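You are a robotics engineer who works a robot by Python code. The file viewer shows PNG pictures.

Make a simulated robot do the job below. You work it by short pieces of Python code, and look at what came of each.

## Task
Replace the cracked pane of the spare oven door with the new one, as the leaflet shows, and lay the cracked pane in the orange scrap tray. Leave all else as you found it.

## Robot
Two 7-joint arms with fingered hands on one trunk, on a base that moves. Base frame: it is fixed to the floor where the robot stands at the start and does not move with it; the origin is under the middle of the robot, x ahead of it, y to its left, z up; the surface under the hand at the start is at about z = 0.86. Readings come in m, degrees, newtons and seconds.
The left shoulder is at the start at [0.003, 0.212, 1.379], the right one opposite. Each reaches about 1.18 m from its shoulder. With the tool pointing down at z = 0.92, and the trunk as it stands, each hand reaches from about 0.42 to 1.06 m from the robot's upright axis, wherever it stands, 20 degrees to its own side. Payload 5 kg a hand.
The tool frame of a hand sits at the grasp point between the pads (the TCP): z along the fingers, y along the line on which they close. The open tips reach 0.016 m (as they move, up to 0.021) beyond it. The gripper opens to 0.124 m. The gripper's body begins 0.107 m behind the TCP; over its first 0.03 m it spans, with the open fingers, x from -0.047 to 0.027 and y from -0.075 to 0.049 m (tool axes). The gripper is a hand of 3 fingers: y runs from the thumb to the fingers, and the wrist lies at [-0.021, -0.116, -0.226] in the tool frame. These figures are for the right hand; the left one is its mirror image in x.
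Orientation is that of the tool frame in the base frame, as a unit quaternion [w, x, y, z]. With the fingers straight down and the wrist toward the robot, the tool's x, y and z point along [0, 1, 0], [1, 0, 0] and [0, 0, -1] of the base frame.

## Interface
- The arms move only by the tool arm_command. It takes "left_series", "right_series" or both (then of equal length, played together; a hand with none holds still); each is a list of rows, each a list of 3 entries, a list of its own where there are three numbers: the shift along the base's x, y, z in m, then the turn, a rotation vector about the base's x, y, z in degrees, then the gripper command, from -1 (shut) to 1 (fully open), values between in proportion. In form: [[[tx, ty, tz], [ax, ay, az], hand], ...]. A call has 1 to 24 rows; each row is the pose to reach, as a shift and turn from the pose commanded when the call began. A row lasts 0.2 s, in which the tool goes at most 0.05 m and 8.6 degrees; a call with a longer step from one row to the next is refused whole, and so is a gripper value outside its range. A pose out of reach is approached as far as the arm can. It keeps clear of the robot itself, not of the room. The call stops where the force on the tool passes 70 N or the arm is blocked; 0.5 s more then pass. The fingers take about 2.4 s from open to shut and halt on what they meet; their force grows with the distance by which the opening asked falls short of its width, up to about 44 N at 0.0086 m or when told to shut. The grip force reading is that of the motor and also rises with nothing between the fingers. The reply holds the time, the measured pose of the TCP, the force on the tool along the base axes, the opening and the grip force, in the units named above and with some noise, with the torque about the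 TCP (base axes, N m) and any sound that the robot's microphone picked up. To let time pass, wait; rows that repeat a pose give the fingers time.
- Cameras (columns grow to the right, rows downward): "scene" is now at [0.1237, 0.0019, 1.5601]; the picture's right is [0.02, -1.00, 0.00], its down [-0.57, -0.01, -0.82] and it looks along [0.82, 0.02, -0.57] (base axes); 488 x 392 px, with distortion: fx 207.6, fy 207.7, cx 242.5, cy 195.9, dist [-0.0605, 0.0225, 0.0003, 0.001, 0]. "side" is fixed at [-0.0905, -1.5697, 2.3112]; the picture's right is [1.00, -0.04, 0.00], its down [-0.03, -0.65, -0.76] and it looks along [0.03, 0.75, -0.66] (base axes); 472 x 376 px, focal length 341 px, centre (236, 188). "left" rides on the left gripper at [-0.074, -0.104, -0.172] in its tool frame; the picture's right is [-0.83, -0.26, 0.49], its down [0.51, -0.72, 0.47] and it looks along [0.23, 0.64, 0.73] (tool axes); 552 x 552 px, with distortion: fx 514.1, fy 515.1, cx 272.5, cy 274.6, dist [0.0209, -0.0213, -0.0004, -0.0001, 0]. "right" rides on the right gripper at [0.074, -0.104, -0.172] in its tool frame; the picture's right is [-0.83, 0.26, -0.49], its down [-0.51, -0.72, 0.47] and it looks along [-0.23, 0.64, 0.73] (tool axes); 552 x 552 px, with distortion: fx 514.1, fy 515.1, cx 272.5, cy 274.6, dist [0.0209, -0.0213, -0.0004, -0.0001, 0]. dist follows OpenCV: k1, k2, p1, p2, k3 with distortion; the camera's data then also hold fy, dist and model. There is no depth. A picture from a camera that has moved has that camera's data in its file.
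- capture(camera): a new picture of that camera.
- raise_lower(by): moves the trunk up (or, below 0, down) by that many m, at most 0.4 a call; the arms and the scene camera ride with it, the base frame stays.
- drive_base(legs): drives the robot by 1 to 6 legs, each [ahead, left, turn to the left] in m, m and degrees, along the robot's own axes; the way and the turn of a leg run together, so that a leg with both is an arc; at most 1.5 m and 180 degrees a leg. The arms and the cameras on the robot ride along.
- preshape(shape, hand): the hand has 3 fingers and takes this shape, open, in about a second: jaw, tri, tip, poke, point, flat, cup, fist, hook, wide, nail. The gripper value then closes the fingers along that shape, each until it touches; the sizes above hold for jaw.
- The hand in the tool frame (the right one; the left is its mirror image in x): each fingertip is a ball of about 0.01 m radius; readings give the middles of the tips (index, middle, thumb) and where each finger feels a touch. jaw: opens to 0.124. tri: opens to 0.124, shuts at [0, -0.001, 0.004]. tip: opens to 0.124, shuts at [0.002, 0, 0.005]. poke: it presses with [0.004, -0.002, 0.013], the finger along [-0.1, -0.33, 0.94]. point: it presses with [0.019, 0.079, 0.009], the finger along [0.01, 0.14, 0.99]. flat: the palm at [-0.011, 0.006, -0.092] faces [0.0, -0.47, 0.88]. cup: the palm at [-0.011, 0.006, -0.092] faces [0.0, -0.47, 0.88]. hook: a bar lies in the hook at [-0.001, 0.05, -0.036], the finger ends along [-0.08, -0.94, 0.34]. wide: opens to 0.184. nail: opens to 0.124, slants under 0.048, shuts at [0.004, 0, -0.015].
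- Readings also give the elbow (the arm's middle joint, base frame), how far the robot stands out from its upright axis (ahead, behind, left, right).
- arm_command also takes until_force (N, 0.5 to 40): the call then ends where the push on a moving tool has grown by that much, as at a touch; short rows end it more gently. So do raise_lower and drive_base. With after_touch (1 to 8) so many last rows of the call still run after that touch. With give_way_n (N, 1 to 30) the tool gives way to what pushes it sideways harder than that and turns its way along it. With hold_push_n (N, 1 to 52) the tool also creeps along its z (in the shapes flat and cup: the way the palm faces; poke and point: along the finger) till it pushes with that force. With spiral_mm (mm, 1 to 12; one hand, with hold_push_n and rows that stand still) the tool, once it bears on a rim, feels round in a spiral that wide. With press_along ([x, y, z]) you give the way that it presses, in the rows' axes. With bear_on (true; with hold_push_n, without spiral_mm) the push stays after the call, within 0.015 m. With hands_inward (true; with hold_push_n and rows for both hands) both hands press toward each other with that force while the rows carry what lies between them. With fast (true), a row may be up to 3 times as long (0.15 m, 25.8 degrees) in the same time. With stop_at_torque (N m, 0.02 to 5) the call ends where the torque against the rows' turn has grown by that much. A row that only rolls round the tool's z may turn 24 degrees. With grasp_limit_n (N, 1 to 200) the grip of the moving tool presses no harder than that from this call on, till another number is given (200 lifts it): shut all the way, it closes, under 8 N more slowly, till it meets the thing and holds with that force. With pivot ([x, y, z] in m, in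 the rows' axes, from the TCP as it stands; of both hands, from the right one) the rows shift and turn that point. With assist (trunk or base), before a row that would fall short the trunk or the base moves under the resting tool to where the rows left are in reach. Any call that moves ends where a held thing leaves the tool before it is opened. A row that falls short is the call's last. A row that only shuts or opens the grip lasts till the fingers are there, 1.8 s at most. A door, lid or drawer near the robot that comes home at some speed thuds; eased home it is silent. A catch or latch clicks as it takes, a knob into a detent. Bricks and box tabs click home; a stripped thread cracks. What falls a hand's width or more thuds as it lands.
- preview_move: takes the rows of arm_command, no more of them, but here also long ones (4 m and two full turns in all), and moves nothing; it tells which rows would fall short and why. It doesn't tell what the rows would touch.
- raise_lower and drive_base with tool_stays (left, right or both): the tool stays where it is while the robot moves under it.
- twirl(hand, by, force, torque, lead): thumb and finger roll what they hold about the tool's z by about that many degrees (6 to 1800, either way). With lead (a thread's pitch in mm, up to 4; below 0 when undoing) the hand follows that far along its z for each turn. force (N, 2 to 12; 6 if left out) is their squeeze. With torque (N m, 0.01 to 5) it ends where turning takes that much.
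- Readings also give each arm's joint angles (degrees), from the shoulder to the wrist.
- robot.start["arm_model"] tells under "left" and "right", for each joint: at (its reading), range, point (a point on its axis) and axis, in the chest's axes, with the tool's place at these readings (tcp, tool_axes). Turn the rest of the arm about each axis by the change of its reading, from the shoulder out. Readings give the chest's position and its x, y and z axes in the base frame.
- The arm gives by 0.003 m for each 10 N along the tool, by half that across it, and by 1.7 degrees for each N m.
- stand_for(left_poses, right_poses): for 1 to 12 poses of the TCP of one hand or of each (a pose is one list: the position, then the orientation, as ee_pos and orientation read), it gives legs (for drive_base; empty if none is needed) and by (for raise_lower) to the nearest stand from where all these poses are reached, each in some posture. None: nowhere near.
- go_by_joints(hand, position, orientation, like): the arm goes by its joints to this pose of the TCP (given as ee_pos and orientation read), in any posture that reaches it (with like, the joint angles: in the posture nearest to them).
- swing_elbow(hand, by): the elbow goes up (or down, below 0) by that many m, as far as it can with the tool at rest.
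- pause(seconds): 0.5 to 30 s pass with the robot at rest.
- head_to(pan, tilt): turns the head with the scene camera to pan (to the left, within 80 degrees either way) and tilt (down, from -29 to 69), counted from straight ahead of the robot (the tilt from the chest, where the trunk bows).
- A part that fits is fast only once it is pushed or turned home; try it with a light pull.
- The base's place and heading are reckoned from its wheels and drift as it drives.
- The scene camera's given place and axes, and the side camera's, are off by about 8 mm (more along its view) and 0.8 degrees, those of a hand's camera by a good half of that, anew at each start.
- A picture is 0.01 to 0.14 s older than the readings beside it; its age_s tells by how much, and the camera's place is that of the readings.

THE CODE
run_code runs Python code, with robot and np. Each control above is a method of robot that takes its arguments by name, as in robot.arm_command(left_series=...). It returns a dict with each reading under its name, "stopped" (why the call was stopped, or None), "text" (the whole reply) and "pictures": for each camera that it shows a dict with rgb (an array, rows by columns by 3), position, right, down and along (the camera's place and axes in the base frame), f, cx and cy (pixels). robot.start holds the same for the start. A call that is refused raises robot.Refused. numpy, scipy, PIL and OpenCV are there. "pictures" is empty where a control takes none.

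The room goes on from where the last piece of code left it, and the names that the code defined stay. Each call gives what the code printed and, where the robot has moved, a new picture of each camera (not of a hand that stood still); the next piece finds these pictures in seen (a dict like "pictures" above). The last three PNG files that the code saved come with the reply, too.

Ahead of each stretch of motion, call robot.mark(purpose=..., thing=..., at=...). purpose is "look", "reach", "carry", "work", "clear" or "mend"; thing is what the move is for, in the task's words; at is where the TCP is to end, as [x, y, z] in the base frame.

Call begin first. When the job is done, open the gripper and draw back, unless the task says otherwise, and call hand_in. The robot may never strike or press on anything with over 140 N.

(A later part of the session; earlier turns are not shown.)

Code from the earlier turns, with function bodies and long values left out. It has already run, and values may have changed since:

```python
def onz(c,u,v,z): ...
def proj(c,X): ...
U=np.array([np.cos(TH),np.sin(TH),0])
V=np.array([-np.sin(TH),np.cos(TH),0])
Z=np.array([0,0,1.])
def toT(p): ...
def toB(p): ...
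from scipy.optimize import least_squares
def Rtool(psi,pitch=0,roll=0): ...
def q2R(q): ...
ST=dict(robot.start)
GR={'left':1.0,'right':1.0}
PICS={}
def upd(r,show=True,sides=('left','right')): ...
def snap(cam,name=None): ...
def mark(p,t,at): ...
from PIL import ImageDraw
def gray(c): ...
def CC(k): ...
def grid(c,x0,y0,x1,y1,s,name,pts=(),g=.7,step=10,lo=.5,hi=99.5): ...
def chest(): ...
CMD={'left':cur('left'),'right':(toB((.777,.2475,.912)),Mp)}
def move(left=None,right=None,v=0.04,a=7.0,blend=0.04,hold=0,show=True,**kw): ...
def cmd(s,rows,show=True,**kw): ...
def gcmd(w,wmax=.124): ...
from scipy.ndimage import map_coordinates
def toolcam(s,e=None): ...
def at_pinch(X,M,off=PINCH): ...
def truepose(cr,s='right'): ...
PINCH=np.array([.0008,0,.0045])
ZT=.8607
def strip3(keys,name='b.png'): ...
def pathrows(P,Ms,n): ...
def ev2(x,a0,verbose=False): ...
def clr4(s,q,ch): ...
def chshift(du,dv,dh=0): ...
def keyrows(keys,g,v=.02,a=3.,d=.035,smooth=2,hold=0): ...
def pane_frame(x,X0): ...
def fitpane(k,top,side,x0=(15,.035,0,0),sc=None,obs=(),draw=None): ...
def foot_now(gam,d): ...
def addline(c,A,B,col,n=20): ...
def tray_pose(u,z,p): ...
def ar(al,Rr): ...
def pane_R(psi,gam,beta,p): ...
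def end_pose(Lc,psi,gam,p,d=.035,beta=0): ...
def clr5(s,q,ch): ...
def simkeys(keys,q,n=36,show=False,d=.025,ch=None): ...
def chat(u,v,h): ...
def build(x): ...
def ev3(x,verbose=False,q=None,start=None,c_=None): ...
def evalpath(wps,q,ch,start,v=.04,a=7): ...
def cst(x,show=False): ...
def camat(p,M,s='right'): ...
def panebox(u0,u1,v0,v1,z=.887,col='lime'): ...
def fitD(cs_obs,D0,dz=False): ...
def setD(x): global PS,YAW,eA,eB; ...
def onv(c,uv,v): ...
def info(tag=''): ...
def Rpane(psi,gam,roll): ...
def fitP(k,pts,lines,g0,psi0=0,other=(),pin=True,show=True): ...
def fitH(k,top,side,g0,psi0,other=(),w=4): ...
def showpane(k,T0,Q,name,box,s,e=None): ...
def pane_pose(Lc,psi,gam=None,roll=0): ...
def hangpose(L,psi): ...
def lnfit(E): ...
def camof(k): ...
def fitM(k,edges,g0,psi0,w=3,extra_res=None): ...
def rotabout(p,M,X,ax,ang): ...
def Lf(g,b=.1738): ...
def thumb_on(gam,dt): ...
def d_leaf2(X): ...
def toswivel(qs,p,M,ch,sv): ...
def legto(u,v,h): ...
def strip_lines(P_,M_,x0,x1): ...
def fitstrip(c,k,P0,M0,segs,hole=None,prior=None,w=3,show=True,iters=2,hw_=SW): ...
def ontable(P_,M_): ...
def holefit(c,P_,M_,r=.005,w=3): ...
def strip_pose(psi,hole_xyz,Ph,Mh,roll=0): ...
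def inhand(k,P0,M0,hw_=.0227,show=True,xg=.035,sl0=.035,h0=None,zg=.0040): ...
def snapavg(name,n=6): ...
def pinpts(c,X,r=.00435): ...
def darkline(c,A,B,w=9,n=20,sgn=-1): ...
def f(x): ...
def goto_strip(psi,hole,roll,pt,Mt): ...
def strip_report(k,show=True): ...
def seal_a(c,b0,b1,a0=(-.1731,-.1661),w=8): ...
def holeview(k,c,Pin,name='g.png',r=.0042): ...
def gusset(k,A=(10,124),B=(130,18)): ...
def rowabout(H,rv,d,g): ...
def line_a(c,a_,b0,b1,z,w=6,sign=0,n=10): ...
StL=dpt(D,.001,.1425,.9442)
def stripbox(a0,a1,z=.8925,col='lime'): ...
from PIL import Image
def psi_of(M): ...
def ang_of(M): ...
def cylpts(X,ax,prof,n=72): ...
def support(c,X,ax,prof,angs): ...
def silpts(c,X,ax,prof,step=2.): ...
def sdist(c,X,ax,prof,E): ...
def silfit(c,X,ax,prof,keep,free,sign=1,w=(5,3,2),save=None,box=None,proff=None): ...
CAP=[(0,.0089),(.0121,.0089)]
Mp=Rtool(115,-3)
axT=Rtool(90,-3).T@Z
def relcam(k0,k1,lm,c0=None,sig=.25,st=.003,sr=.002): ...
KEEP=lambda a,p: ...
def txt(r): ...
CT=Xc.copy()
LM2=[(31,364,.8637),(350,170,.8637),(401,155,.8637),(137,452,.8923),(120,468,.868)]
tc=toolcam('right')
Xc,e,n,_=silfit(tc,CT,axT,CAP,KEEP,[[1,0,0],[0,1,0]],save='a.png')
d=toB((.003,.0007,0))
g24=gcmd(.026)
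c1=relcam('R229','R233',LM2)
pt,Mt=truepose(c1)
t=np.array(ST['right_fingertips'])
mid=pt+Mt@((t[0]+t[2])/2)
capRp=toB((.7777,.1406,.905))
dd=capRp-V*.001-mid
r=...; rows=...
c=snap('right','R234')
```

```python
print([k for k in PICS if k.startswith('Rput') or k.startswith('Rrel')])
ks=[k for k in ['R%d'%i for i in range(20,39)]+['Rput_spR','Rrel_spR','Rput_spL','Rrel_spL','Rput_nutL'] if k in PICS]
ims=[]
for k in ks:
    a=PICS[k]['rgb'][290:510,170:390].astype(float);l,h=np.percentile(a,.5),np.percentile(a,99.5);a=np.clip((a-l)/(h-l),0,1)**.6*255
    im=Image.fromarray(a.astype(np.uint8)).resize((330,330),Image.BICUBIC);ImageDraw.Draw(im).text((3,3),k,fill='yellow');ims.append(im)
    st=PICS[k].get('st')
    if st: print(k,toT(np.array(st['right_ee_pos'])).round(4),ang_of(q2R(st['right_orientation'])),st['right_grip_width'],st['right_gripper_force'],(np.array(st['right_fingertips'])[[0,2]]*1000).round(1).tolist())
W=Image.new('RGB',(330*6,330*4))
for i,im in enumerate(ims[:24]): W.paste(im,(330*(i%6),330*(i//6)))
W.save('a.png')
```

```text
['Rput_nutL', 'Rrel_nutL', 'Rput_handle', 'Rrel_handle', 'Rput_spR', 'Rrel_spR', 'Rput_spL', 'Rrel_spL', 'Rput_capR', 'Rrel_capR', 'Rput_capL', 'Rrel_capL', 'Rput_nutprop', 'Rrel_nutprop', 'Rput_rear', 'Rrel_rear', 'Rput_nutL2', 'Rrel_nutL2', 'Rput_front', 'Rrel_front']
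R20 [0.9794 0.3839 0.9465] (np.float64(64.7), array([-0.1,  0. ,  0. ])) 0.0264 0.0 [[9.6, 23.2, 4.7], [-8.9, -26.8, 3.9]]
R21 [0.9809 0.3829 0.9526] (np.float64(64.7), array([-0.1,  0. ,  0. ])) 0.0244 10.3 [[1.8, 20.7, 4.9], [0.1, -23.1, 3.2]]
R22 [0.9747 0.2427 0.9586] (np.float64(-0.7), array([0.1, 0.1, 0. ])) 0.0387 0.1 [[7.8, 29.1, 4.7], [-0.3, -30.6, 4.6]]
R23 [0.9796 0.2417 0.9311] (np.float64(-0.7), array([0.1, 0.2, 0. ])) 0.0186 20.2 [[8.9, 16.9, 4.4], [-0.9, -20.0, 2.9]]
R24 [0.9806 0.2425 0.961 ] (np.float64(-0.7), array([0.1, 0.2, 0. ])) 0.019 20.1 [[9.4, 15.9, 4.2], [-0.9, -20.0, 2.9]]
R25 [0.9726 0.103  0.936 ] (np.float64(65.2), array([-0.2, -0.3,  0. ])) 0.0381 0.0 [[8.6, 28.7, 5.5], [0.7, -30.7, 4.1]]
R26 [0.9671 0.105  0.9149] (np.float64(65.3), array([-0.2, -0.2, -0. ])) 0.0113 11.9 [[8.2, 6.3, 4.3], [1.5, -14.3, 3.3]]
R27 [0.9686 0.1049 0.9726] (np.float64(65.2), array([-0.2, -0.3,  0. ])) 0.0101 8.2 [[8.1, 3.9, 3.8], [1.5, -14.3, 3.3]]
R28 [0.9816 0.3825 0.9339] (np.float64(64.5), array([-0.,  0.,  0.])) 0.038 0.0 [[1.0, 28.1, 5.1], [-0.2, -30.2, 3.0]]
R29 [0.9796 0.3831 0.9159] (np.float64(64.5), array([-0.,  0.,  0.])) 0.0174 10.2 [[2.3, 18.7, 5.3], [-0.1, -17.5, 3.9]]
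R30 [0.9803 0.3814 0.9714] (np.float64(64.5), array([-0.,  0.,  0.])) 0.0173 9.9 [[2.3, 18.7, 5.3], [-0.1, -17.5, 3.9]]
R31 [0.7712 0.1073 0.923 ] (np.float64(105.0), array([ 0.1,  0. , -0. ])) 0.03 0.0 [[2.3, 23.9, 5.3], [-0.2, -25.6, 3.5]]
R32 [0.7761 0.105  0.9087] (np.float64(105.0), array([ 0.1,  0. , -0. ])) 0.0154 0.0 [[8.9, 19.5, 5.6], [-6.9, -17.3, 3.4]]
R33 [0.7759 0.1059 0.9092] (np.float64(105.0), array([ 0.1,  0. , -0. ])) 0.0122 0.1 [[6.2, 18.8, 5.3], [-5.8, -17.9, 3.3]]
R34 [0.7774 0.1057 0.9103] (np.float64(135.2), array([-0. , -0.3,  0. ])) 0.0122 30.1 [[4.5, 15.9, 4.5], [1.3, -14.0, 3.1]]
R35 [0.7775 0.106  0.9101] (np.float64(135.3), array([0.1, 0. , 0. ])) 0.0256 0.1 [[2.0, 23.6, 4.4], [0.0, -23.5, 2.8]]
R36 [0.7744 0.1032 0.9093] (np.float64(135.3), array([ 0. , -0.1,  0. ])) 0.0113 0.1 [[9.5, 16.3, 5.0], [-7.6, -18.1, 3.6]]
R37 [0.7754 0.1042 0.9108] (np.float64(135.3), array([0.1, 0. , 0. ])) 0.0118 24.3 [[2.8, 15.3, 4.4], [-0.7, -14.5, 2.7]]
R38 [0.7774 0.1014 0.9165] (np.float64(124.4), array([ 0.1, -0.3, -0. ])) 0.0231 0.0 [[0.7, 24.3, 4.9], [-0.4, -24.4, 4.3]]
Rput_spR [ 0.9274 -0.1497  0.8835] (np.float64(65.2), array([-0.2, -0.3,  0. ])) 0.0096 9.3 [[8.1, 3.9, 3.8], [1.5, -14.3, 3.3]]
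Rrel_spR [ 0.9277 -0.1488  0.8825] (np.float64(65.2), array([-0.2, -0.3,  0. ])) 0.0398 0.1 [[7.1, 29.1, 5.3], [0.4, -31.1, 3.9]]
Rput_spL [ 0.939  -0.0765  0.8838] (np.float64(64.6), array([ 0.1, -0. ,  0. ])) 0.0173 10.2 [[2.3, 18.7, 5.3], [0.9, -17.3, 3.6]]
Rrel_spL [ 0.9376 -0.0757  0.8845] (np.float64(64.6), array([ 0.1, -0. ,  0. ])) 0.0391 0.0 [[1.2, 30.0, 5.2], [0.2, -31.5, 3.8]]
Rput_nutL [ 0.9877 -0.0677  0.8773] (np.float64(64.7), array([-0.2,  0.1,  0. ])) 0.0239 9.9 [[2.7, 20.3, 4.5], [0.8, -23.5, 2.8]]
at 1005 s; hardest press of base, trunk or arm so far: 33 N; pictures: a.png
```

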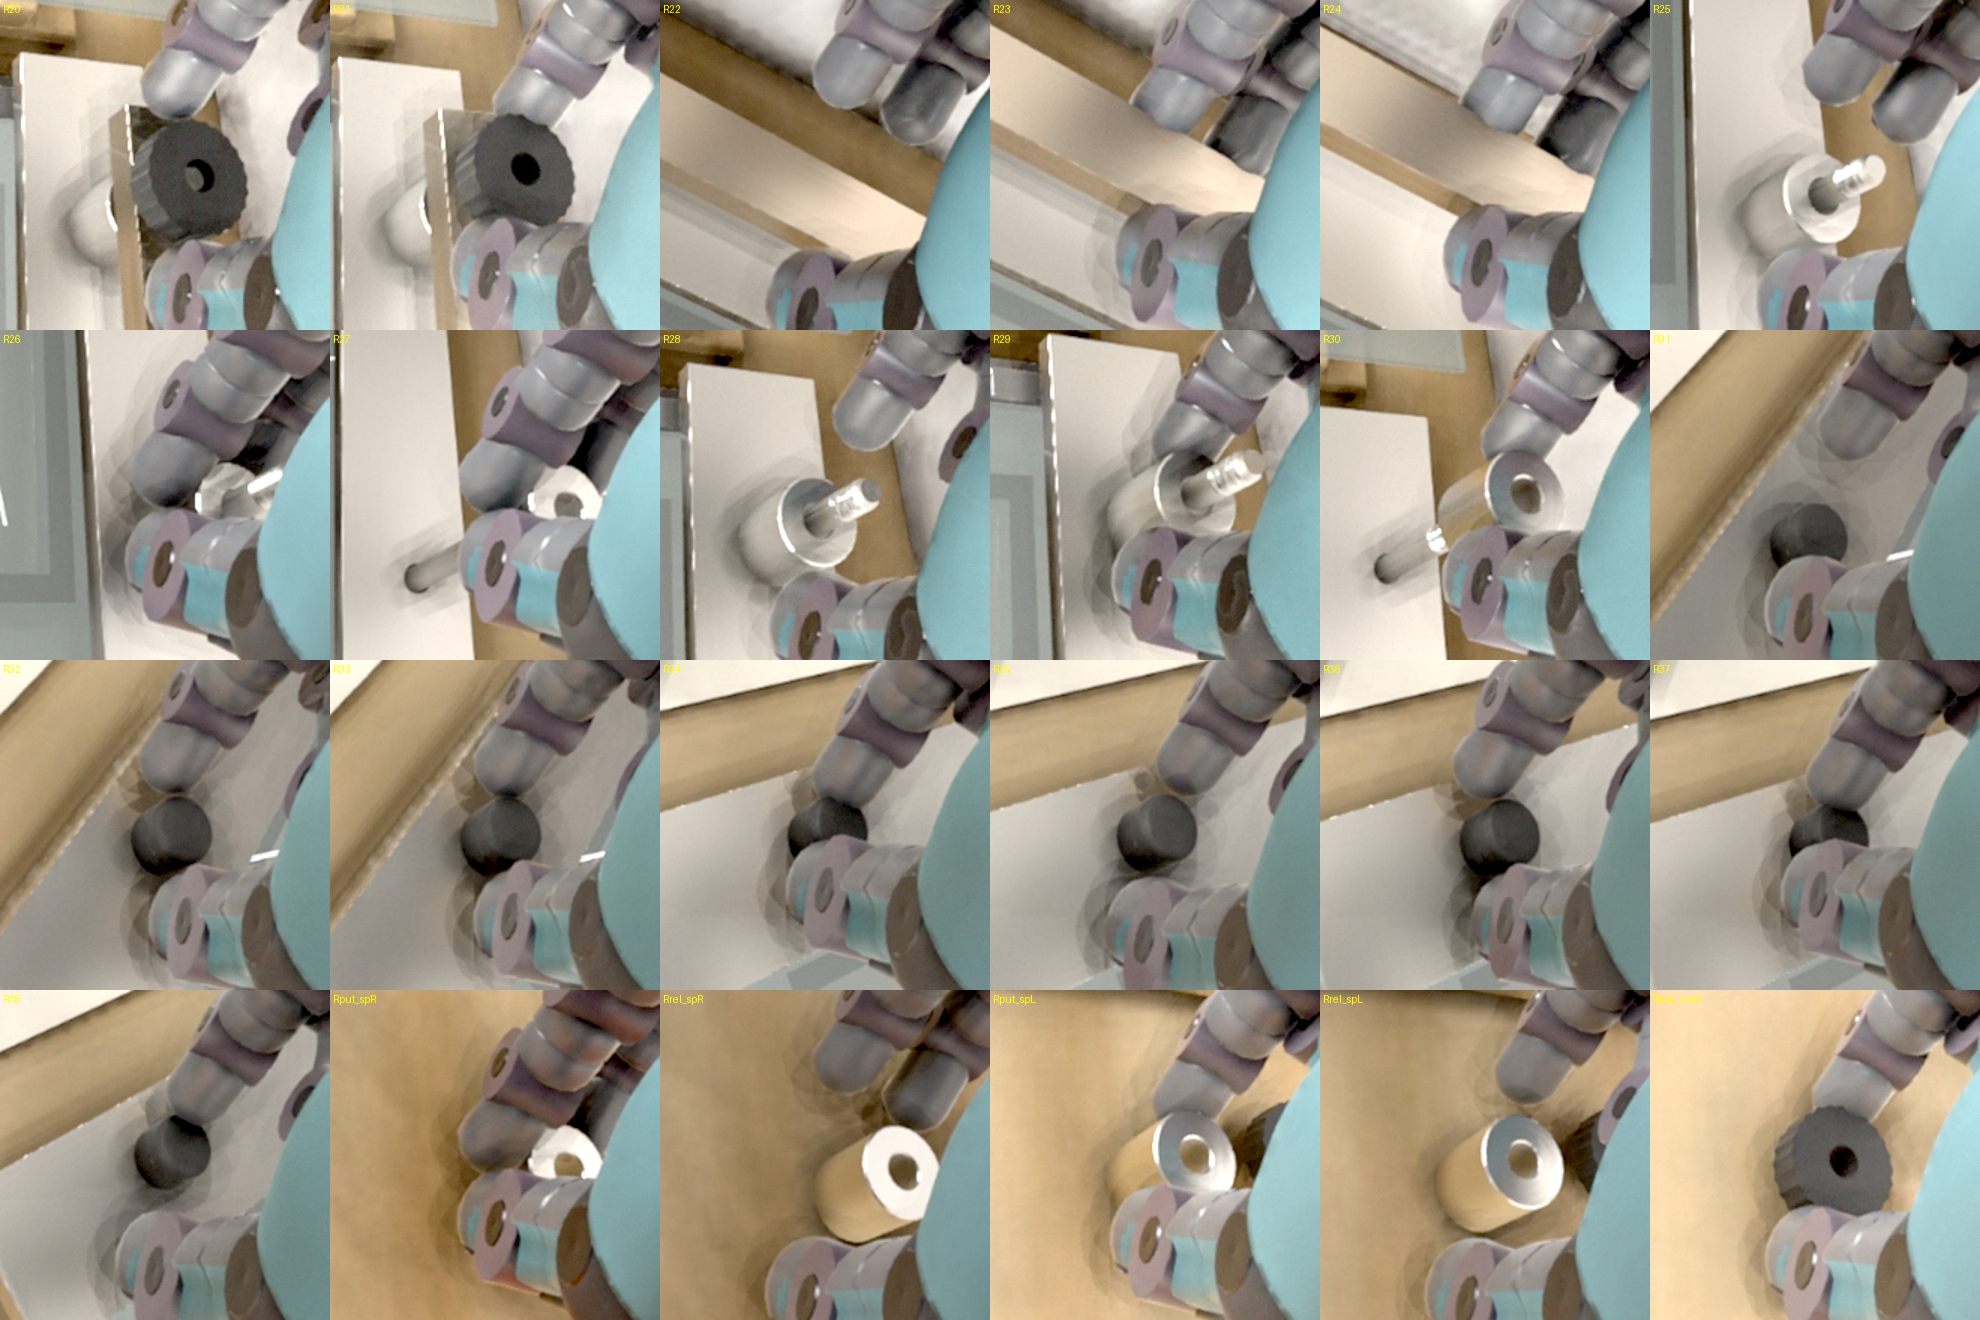

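```python
spL=toB((.9392,-.078,ZT));spR=toB((.939,-.1548,ZT));g38=gcmd(.038);M65=Rtool(65,0)
p0=CMD['right'][0];up=p0+Z*.045+toB((.02,-.02,0))
mark('clear','right push-on cap',up)
r=move(right=[(p0+Z*.02,Mp,-1),(up,Rtool(108,-2),-1)],v=.03,blend=.015,show=False)
mark('reach','left spacer',at_pinch(spL+Z*.0186,M65))
r=robot.preshape(shape='tip',hand='right');upd(r,False,('right',));GR['right']=1.0
hov=at_pinch(spL+Z*.042,M65)
w=[(hov+Z*.045+toB((-.03,.04,0)),Rtool(72,0),gcmd(.05)),(hov+Z*.015,M65,g38),(hov,M65,g38)]
print(evalpath(w,np.array(ST['right_joint angles']),chest(),CMD['right']))
r=move(right=w,v=.04,blend=.03,hold=3,grasp_limit_n=12)
c=snap('right','R235');cc=CC('R235');info();pt,Mt=truepose(cc);print('cmd',toT(CMD['right'][0]),'true',toT(pt),ang_of(Mt))
grid(c,200,330,380,510,5,'a.png',[(*proj(cc,spL+Z*.026)[0],'red')],g=.6)
```

```text
(9, {'leaf': (0.068, 'cam')}, 37, [86, 70, -107, 100, 94, -28, -20], 106)
t 1010.4 stopped: None {}
  right T [ 0.9404 -0.0832  0.9071] F [-0.2  0.2  0.1] w 0.0389 gf 0.1 q [86.0, 70.5, -107.1, 99.9, 95.1, -28.3, -21.7] elb [ 0.65  -0.492  1.331]
  extra {'left_mean force': [-0.12, 0.19, -0.06], 'right_mean force': [-0.18, -0.03, 0.13], 'hardest press of base, trunk or arm so far': '33 N'}
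 F [-0.2  0.2  0.1] tq [-0.01  0.04  0.03] w 0.0389 gf 0.1
  tips [[0.8, 29.2, 4.5], [-13.4, -3.8, -57.3], [0.2, -30.3, 2.9]] touch rel None torque [-0.01  0.04  0.03]
cmd [ 0.9408 -0.0782  0.9077] true [ 0.941  -0.0822  0.9073] (np.float64(65.5), array([ 0. , -0.2,  0. ]))
at 1010 s; hardest press of base, trunk or arm so far: 33 N; pictures: scene, right, side, a.png
```

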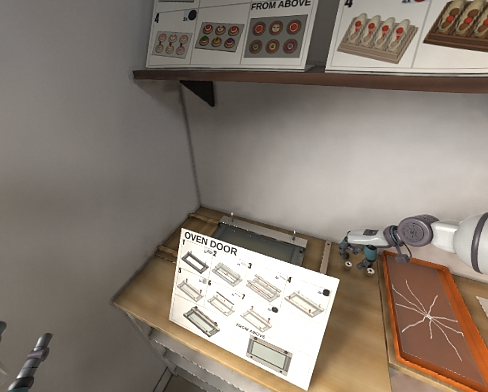

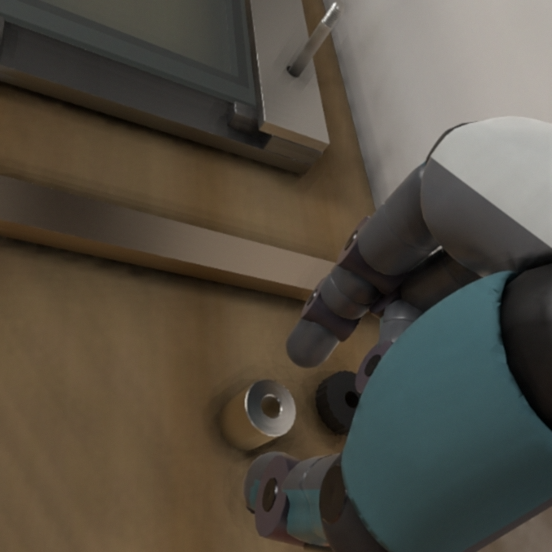

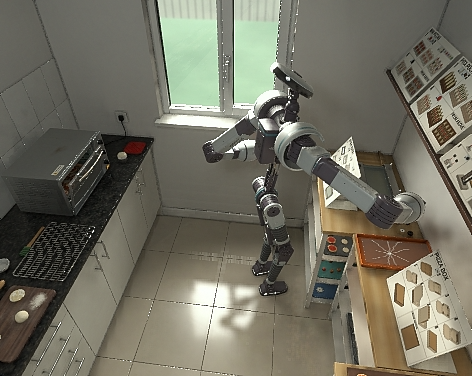

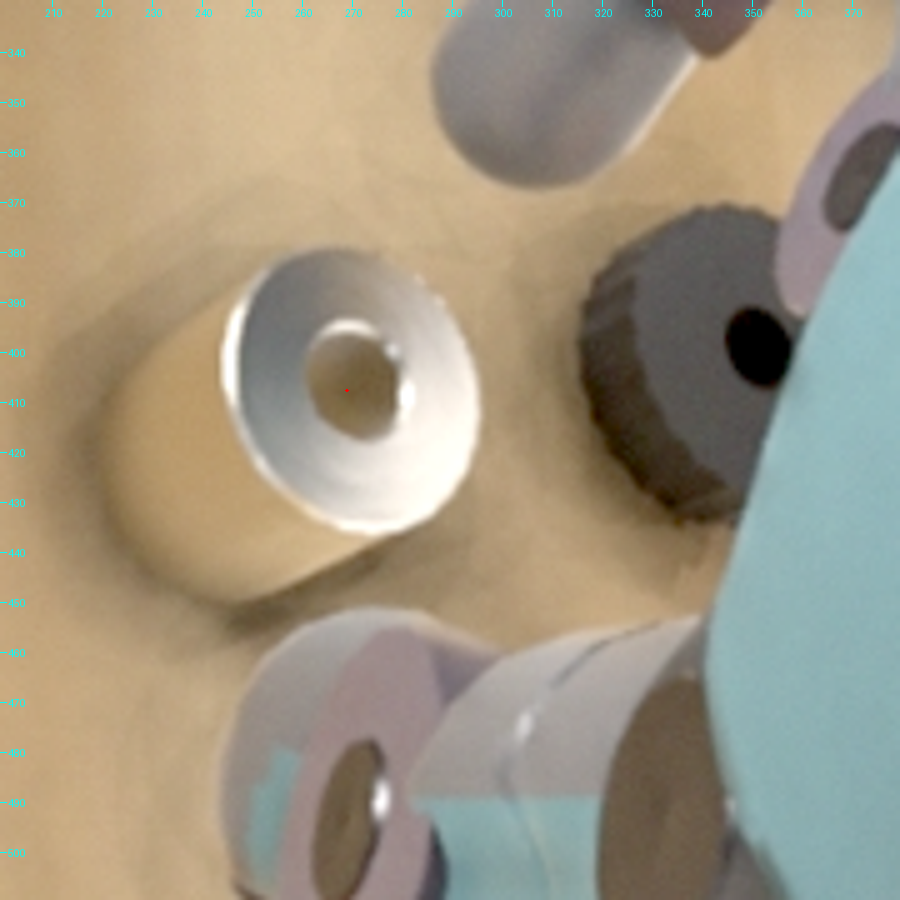

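```python
SPR=.0114
def ringfit(c,X,r,ax=Z,keep=lambda a,p:True,free=None,sign=0,w=(3,2,1.5),save=None,rfree=False):
    return silfit(c,X,ax,[(0,r),(1e-5,r)],keep,free or [U,V],sign=sign,w=w,save=save,proff=(lambda x:[(0,x[0]),(1e-5,x[0])],[r]) if rfree else None)
Xt,e,n,rr=ringfit(cc,onz(cc,270,407,ZT+.026),SPR,sign=-1,keep=lambda a,p:(a>310 or a<230),rfree=True,save='a.png');print(toT(Xt),e,n,rr)
tgt=at_pinch(np.r_[Xt[:2],ZT+.0186],M65)
r=move(right=[(tgt+Z*.014,M65,g38),(tgt,M65,gcmd(.032))],v=.012,blend=.004,hold=2)
c=snap('right','R236');cc=CC('R236');pt,Mt=truepose(cc)
Xt2,e,n,_=ringfit(cc,Xt,rr[0],sign=-1,keep=lambda a,p:(a>310 or a<230),w=(4,3,2),save='b.png');off=Xt2-(pt+Mt@PINCH);off[2]=0;print(toT(Xt2),e,'true',toT(pt),'off',toT(off))
```

```text
[ 0.94   -0.0774  0.8867] 0.15645680320255906 93 [0.0121]
t 1011.6 stopped: None {}
  right T [ 0.9435 -0.0794  0.883 ] F [-0.   0.1  0. ] w 0.03 gf 0.0 q [83.6, 68.9, -106.9, 97.7, 95.6, -26.4, -22.9] elb [ 0.659 -0.485  1.321]
  extra {'left_mean force': [0.04, -0.02, -0.24], 'right_mean force': [-0.04, 0.5, 0.21], 'hardest press of base, trunk or arm so far': '33 N'}
[ 0.9391 -0.0769  0.8867] 0.2508005679027292 true [ 0.9436 -0.079   0.8816] off [-0.0037  0.0018  0.    ]
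at 1012 s; hardest press of base, trunk or arm so far: 33 N; pictures: scene, right, side, a.png, b.png
```

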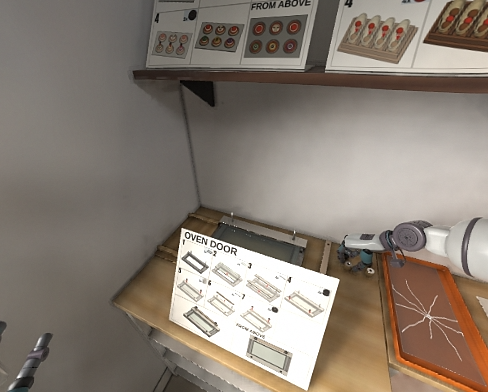

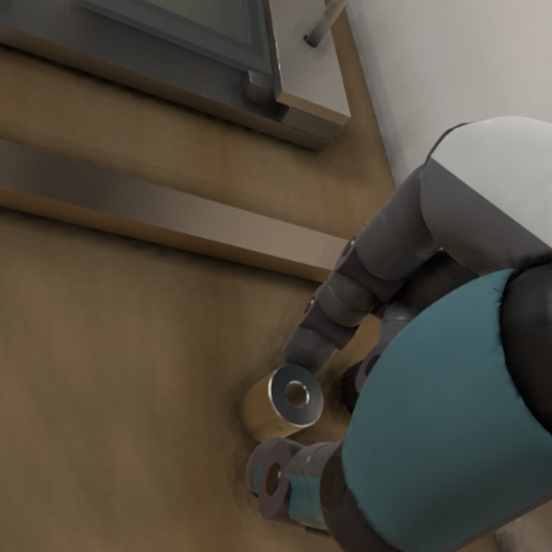

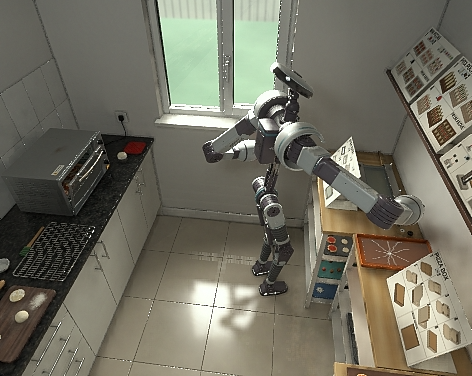

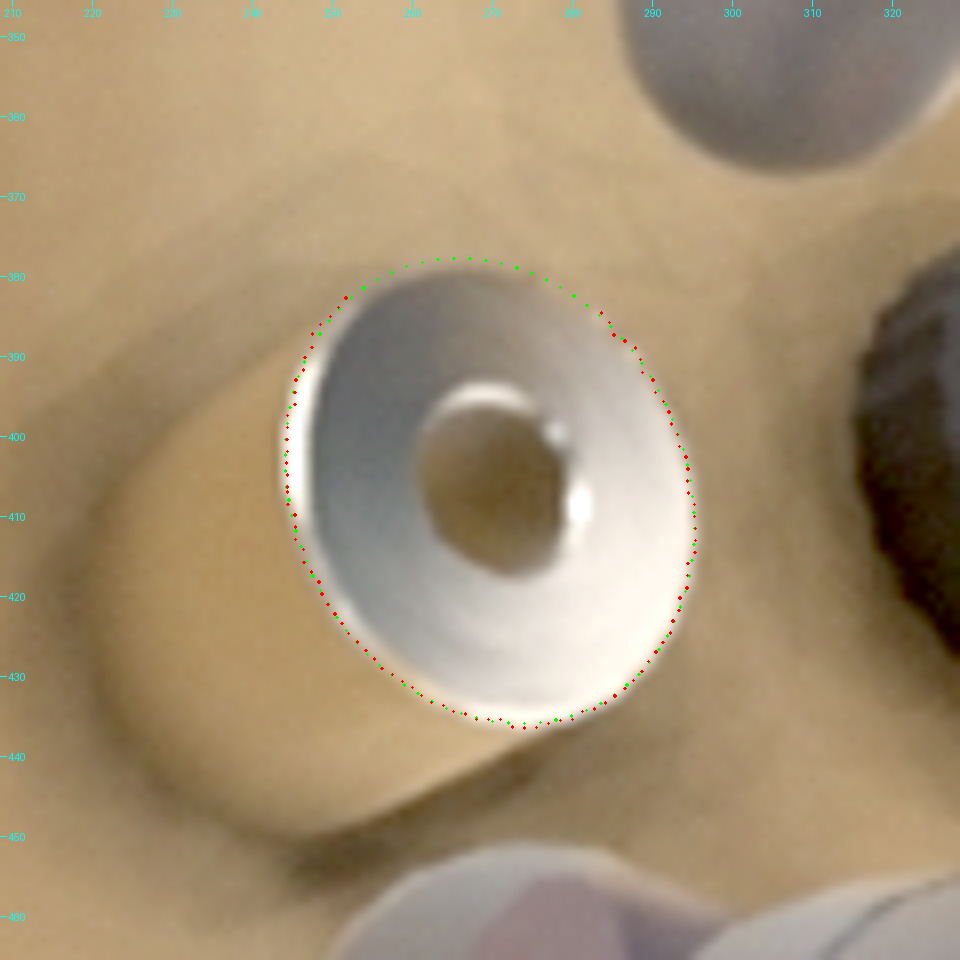

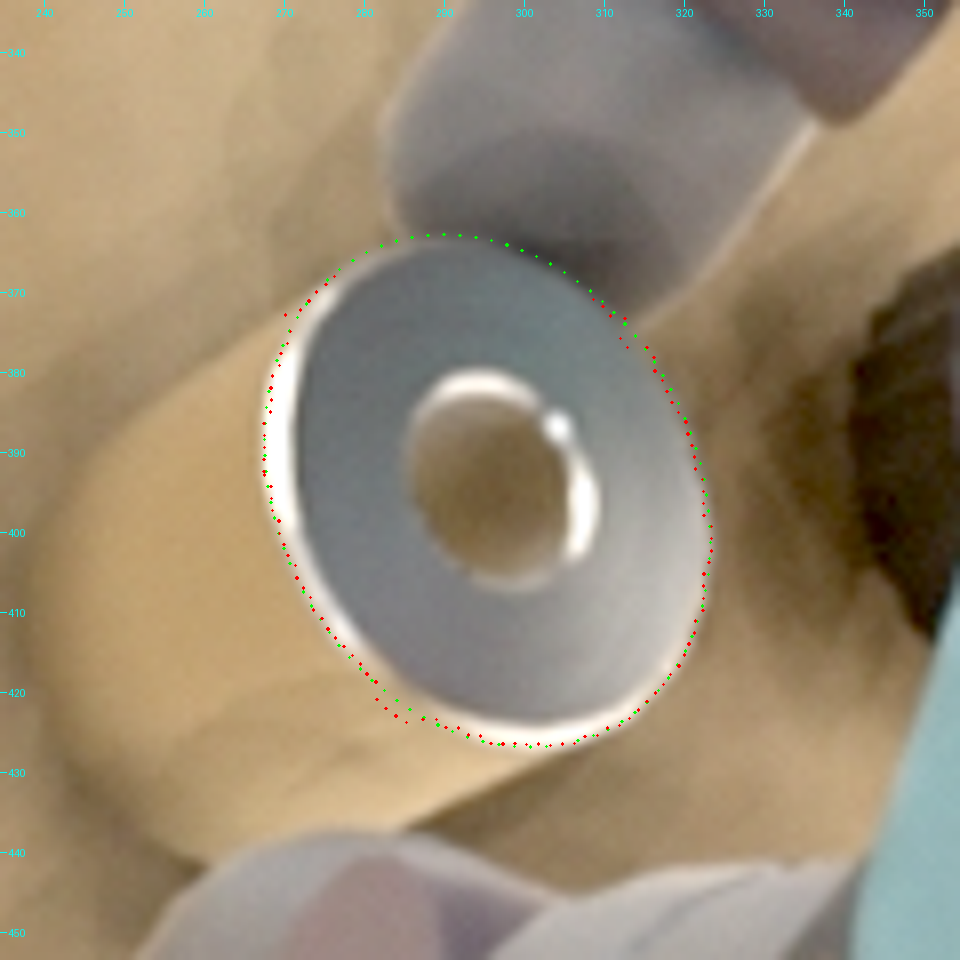

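```python
SPR=.0121;d=toB((-.0018,.0012,0))
r=cmd('right',[[d,[0,0,0],gcmd(.03)],[d,[0,0,0],gcmd(.028)],[d,[0,0,0],gcmd(.026)],[d,[0,0,0],-1],[d,[0,0,0],-1]],grasp_limit_n=12)
c=snap('right','R237');cc=CC('R237');pt,Mt=truepose(cc);info()
Xt2,e,n,_=ringfit(cc,Xt,SPR,sign=-1,keep=lambda a,p:(a>330 or a<20 or 150<a<230),w=(4,3,2),save='b.png');ST_=Mt.T@(Xt2-pt);print(toT(Xt2),e,'true',toT(pt),'top in tool',ST_)
```

```text
t 1013.4 stopped: None {}
  right T [ 0.9422 -0.0776  0.8813] F [-0.2 -0.3 -0.6] w 0.0209 gf 11.8 q [83.7, 68.9, -107.0, 98.1, 94.9, -26.3, -22.1] elb [ 0.658 -0.485  1.321]
  extra {'left_mean force': [0.13, -0.12, -0.17], 'right_mean force': [0.02, 0.05, -0.16], 'right_touch': [[0.0017, 0.0112, 0.0036], None, [0.001, -0.0097, 0.0024]], 'hardest press of base, trunk or arm so far': '33 N'}
 F [-0.2 -0.3 -0.6] tq [-0.01 -0.02  0.03] w 0.0209 gf 11.8
  tips [[1.6, 18.3, 4.3], [-13.6, -4.8, -61.5], [-1.0, -18.0, 1.8]] touch rel [[0.1, -7.1, -0.7], None, [2.0, 8.3, 0.6]] torque [-0.01 -0.02  0.03]
[ 0.9408 -0.0762  0.8867] 0.26622840459907593 true [ 0.9414 -0.0778  0.8832] top in tool [ 0.0013  0.0012 -0.0035]
at 1013 s; hardest press of base, trunk or arm so far: 33 N; pictures: scene, right, side, b.png
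```

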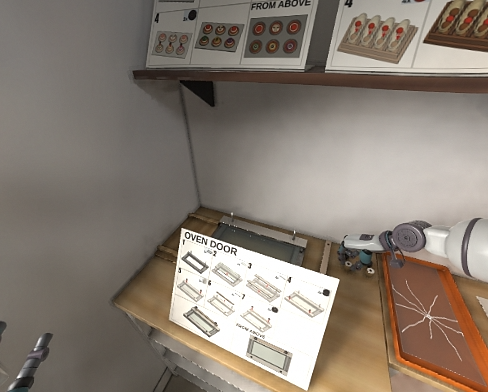

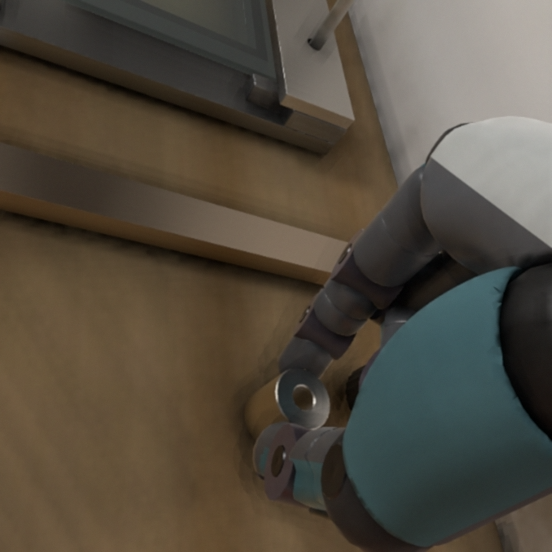

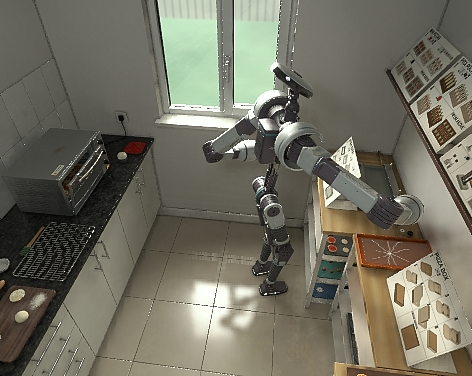

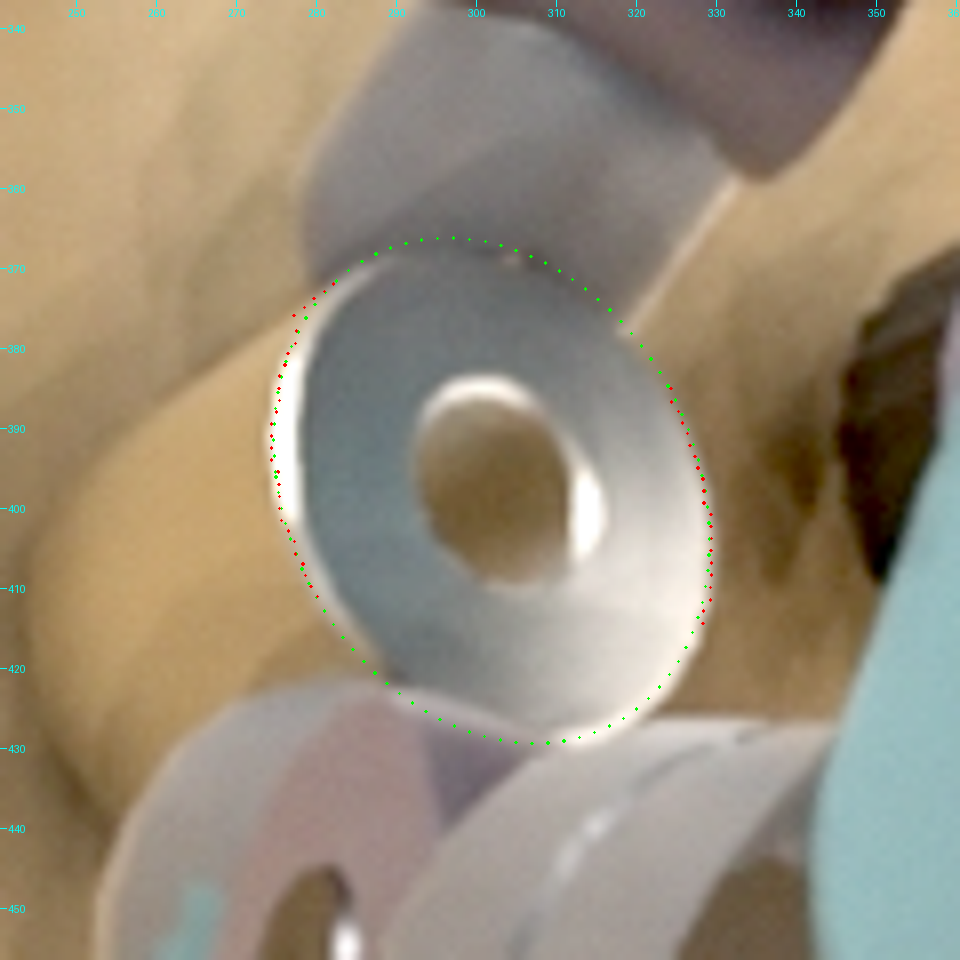

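```python
SB=np.array([.0016,.0008,.0218]);p0=CMD['right'][0]
hov=StL+Z*.009-M65@SB+M65@np.array([-.004,-.003,0])
w=[(p0+Z*.05,M65,-1),(toB((.945,.03,.985)),M65,-1),(hov+Z*.02-V*.06-U*.01,M65,-1),(hov+Z*.008-V*.005,M65,-1),(hov,M65,-1)]
print(evalpath(w,np.array(ST['right_joint angles']),chest(),CMD['right']))
mark('carry','left spacer',StL-Z*.0519-M65@SB)
r=move(right=w,v=.04,blend=.03,hold=5)
c=snap('right','R238');cc=CC('R238');info();pt,Mt=truepose(cc);print('cmd',toT(CMD['right'][0]),'true',toT(pt),ang_of(Mt))
grid(c,180,340,340,480,6,'a.png',[(*proj(cc,StL)[0],'red'),(*proj(cc,StL-Z*.0519)[0],'red')],g=.6)
```

```text
(15, {'rear': (0.028, 'finger'), 'shelf': (0.067, 'upper')}, 40, [90, 18, -101, 67, 83, -38, 10], 98)
t 1017.7 stopped: None {}
  right T [0.9863 0.4117 0.9749] F [-0.8  0.6 -0.4] w 0.0179 gf 12.4 q [89.9, 18.5, -101.4, 66.7, 83.6, -38.4, 8.9] elb [ 0.787 -0.093  1.319]
  extra {'left_mean force': [-0.26, -0.14, 0.29], 'right_mean force': [0.22, 0.24, -0.62], 'right_touch': [[0.001, 0.0118, 0.005], None, [0.003, -0.0101, 0.0036]], 'hardest press of base, trunk or arm so far': '33 N'}
 F [-0.8  0.6 -0.4] tq [ 0.02 -0.02  0.04] w 0.0179 gf 12.4
  tips [[1.6, 18.3, 4.3], [-13.7, -2.5, -70.8], [0.2, -18.2, 2.2]] touch rel [[-0.6, -6.5, 0.7], None, [2.8, 8.1, 1.4]] torque [ 0.02 -0.02  0.04]
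cmd [0.9865 0.4144 0.975 ] true [0.9853 0.4118 0.9746] (np.float64(65.5), array([ 0.1, -0.2,  0. ]))
at 1018 s; hardest press of base, trunk or arm so far: 33 N; pictures: scene, right, side, a.png
```

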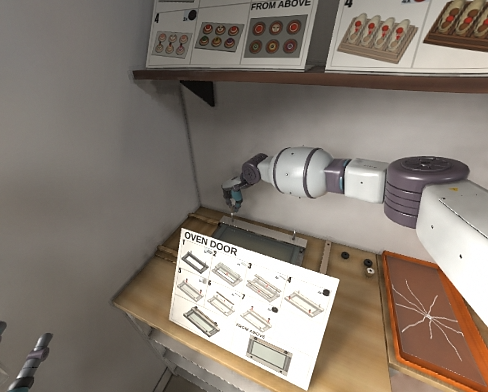

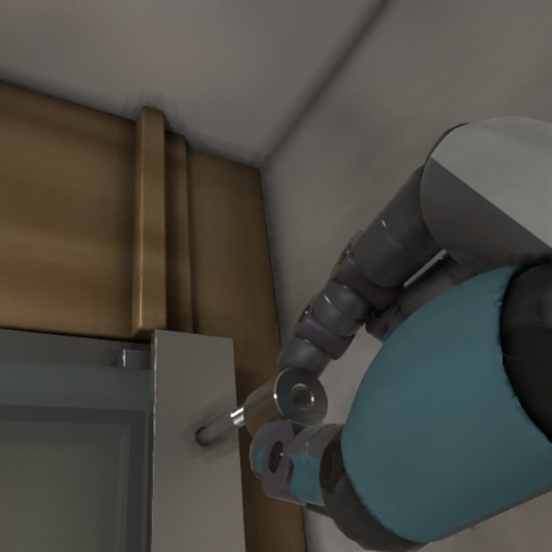

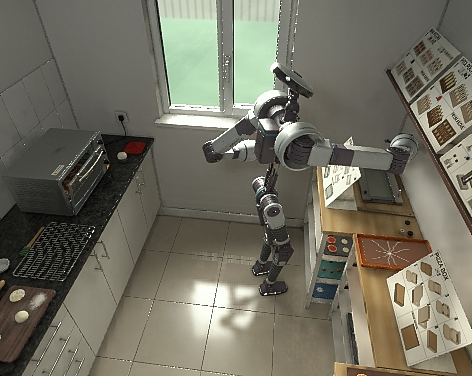

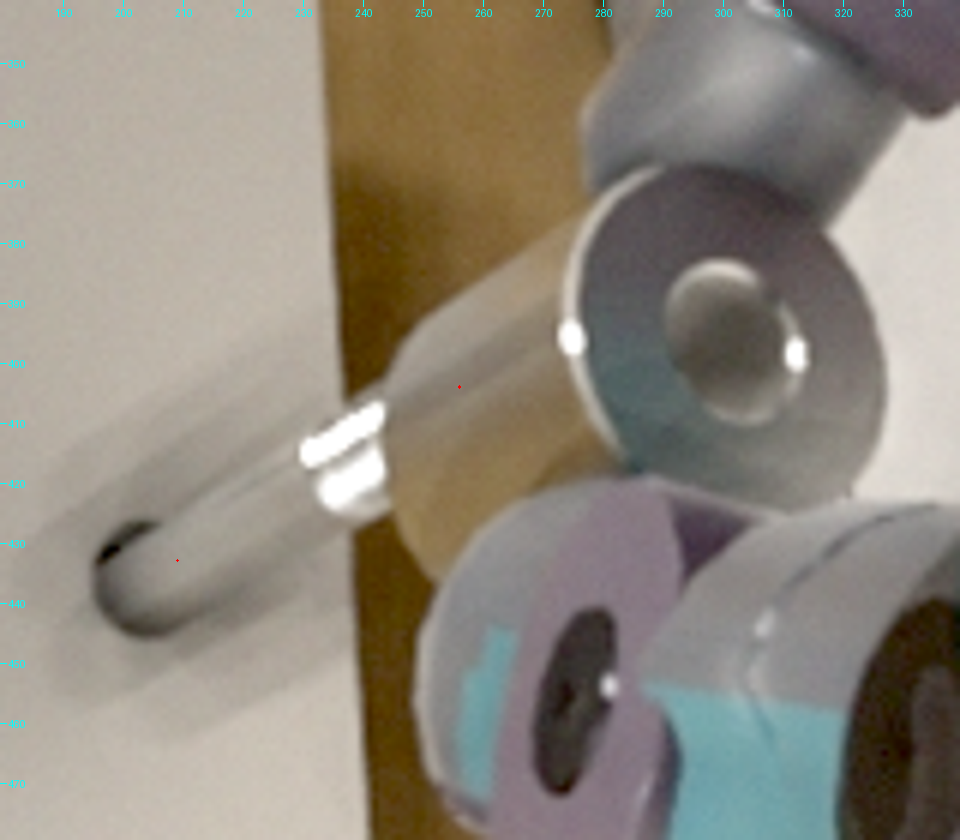

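```python
def showc(c,name,box,s,curves,g=.6):
    pts=[]
    for P_,col in curves: pts+=[(*q,col) for q in P_]
    grid(c,*box,s,name,pts,g=g)
# height of band edge from the earlier clear picture R215 (left stud fully seen)
c5=CC('R215')
grid(PICS['R215'],0,80,70,180,9,'b.png',g=.7)
tc=toolcam('right');tc['rgb']=c['rgb']
Xs,e,n,_=ringfit(tc,SB-np.array([0,0,.026]),SPR,ax=[0,0,-1],free=[[1,0,0],[0,1,0]],keep=lambda a,p:(a>330 or a<20 or 150<a<230),w=(4,3,2));print('top in tool',Xs,e)
Xb=onz(cc,204,436,.8923);print('base',toT(Xb))
showc(c,'a.png',(180,350,340,470),7,[(silpts(tc,Xs+[0,0,.026],[0,0,-1],[(0,.012),(.026,.012)])[0],'lime'),(silpts(cc,Xb,Z,[(0,.0042),(.0519,.0042)])[0],'red')])
```

```text
top in tool [ 0.0016 -0.0003 -0.0042] 0.8736147130757388
base [0.9802 0.4187 0.8923]
at 1018 s; hardest press of base, trunk or arm so far: 33 N; pictures: b.png, a.png
```

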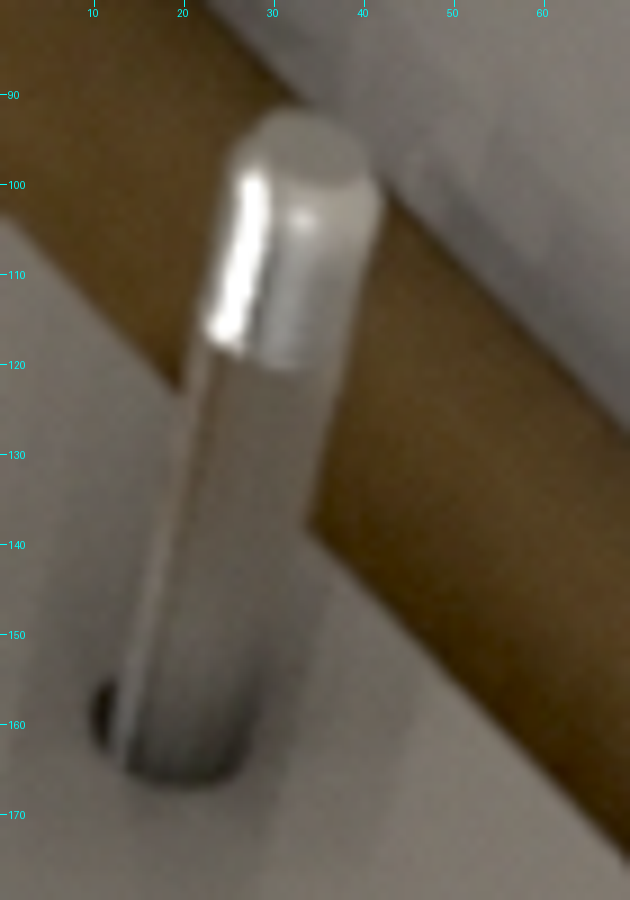

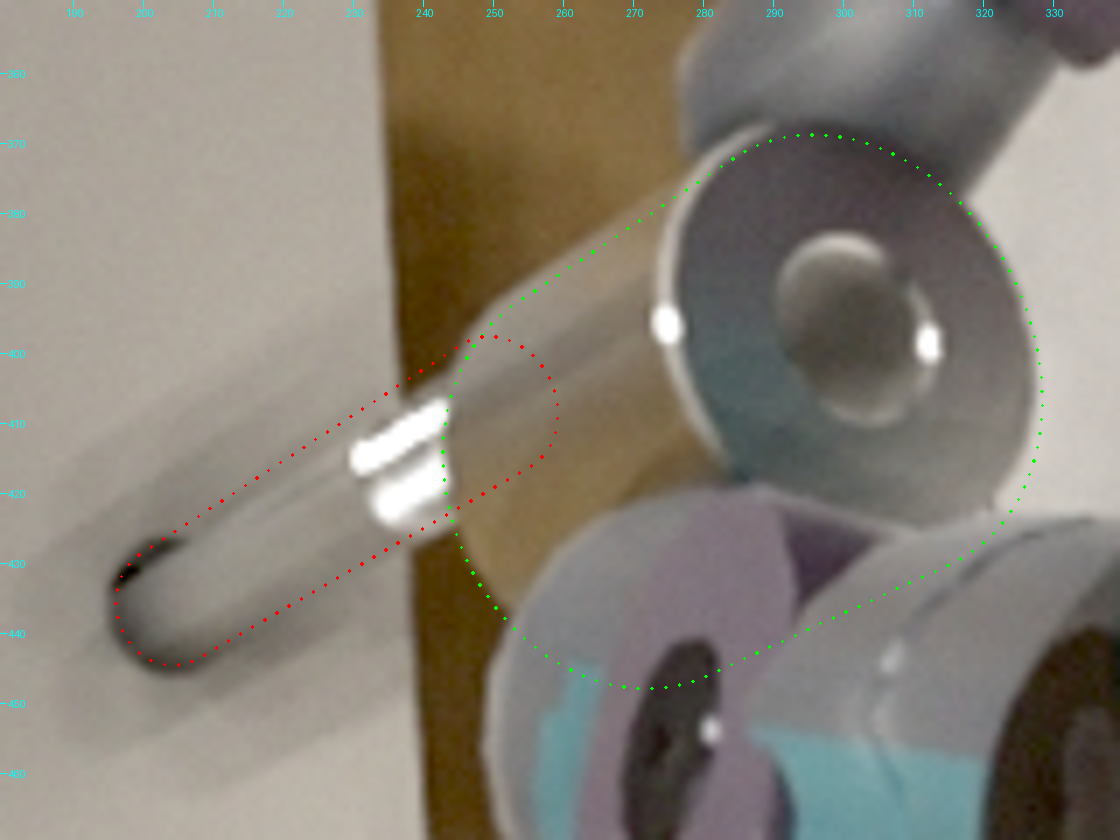

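```python
def edges_on(c,Q,N,keep,w=2.5,sign=0):
    g=gray(c);o=np.arange(-w,w+.01,.1);E=[];S=[]
    for p_,n_ in zip(Q,N):
        if not keep(np.degrees(np.arctan2(n_[1],n_[0]))%360,p_): continue
        pr=map_coordinates(g,[p_[1]+n_[1]*o,p_[0]+n_[0]*o],order=1);pr=np.convolve(pr,np.ones(7)/7,'valid');d=np.convolve(np.diff(pr),np.ones(5)/5,'same');d=d*sign if sign else np.abs(d);i=d.argmax();E.append(p_+n_*(o[i+3]+.05));S.append(d[i])
    return np.array(E),np.array(S)
SPP=[(0,.0115),(.0005,.012),(.0255,.012),(.026,.0115)]
def spacerfit(c,B0,keep,save=None):
    tc=toolcam('right');tc['rgb']=c['rgb'];x=np.r_[B0[:2],0,0]
    mk=lambda x:(np.array([x[0],x[1],B0[2]]),np.array([x[2],x[3],-1.]))
    for w_ in(3,2,1.5):
        Q,N=silpts(tc,*mk(x),SPP,1.5);E,S=edges_on(tc,Q,N,keep,w_);E=E[S>np.percentile(S,20)]
        s=least_squares(lambda x:np.r_[sdist(tc,*mk(x),SPP,E),x[2:]/.05],x,x_scale=[.001,.001,.03,.03],loss='soft_l1',f_scale=.3);x=s.x
    print('spacer base in tool',x[:2].round(4),'tilt',np.degrees(x[2:]).round(1),'res',np.median(np.abs(s.fun)).round(2),len(E))
    return mk(x),silpts(tc,*mk(x),SPP)[0],E
(B,ax),Qs,E=spacerfit(c,SB,lambda a,p:(160<a<255 or a>318 or a<15))
Es=np.array([(237.5,406.4),(242,403.4),(239,426.2),(243,424),(196.8,437),(198.5,441),(202,444),(206,444.5)])
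STP=[(0,.004),(.0509,.004),(.0519,.003)]
s=least_squares(lambda x:sdist(cc,Xb+x[0]*U+x[1]*V,Z,STP,Es),[0,0],x_scale=.001);Xb2=Xb+s.x[0]*U+s.x[1]*V;print('stud',toT(Xb2),s.fun.round(1),'spacer base',toT(pt+Mt@B))
showc(c,'a.png',(180,350,340,470),7,[(Qs,'lime'),(E,'blue'),(silpts(cc,Xb2,Z,STP)[0],'red')])
```

```text
spacer base in tool [0.0024 0.0001] tilt [-1.8  0.3] res 0.21 64
stud [0.9805 0.4184 0.8923] [-0.4 -0.4 -0.2 -0.1  0.4 -0.  -0.2 -0.4] spacer base [0.9832 0.4128 0.9528]
at 1018 s; hardest press of base, trunk or arm so far: 33 N; pictures: a.png
```

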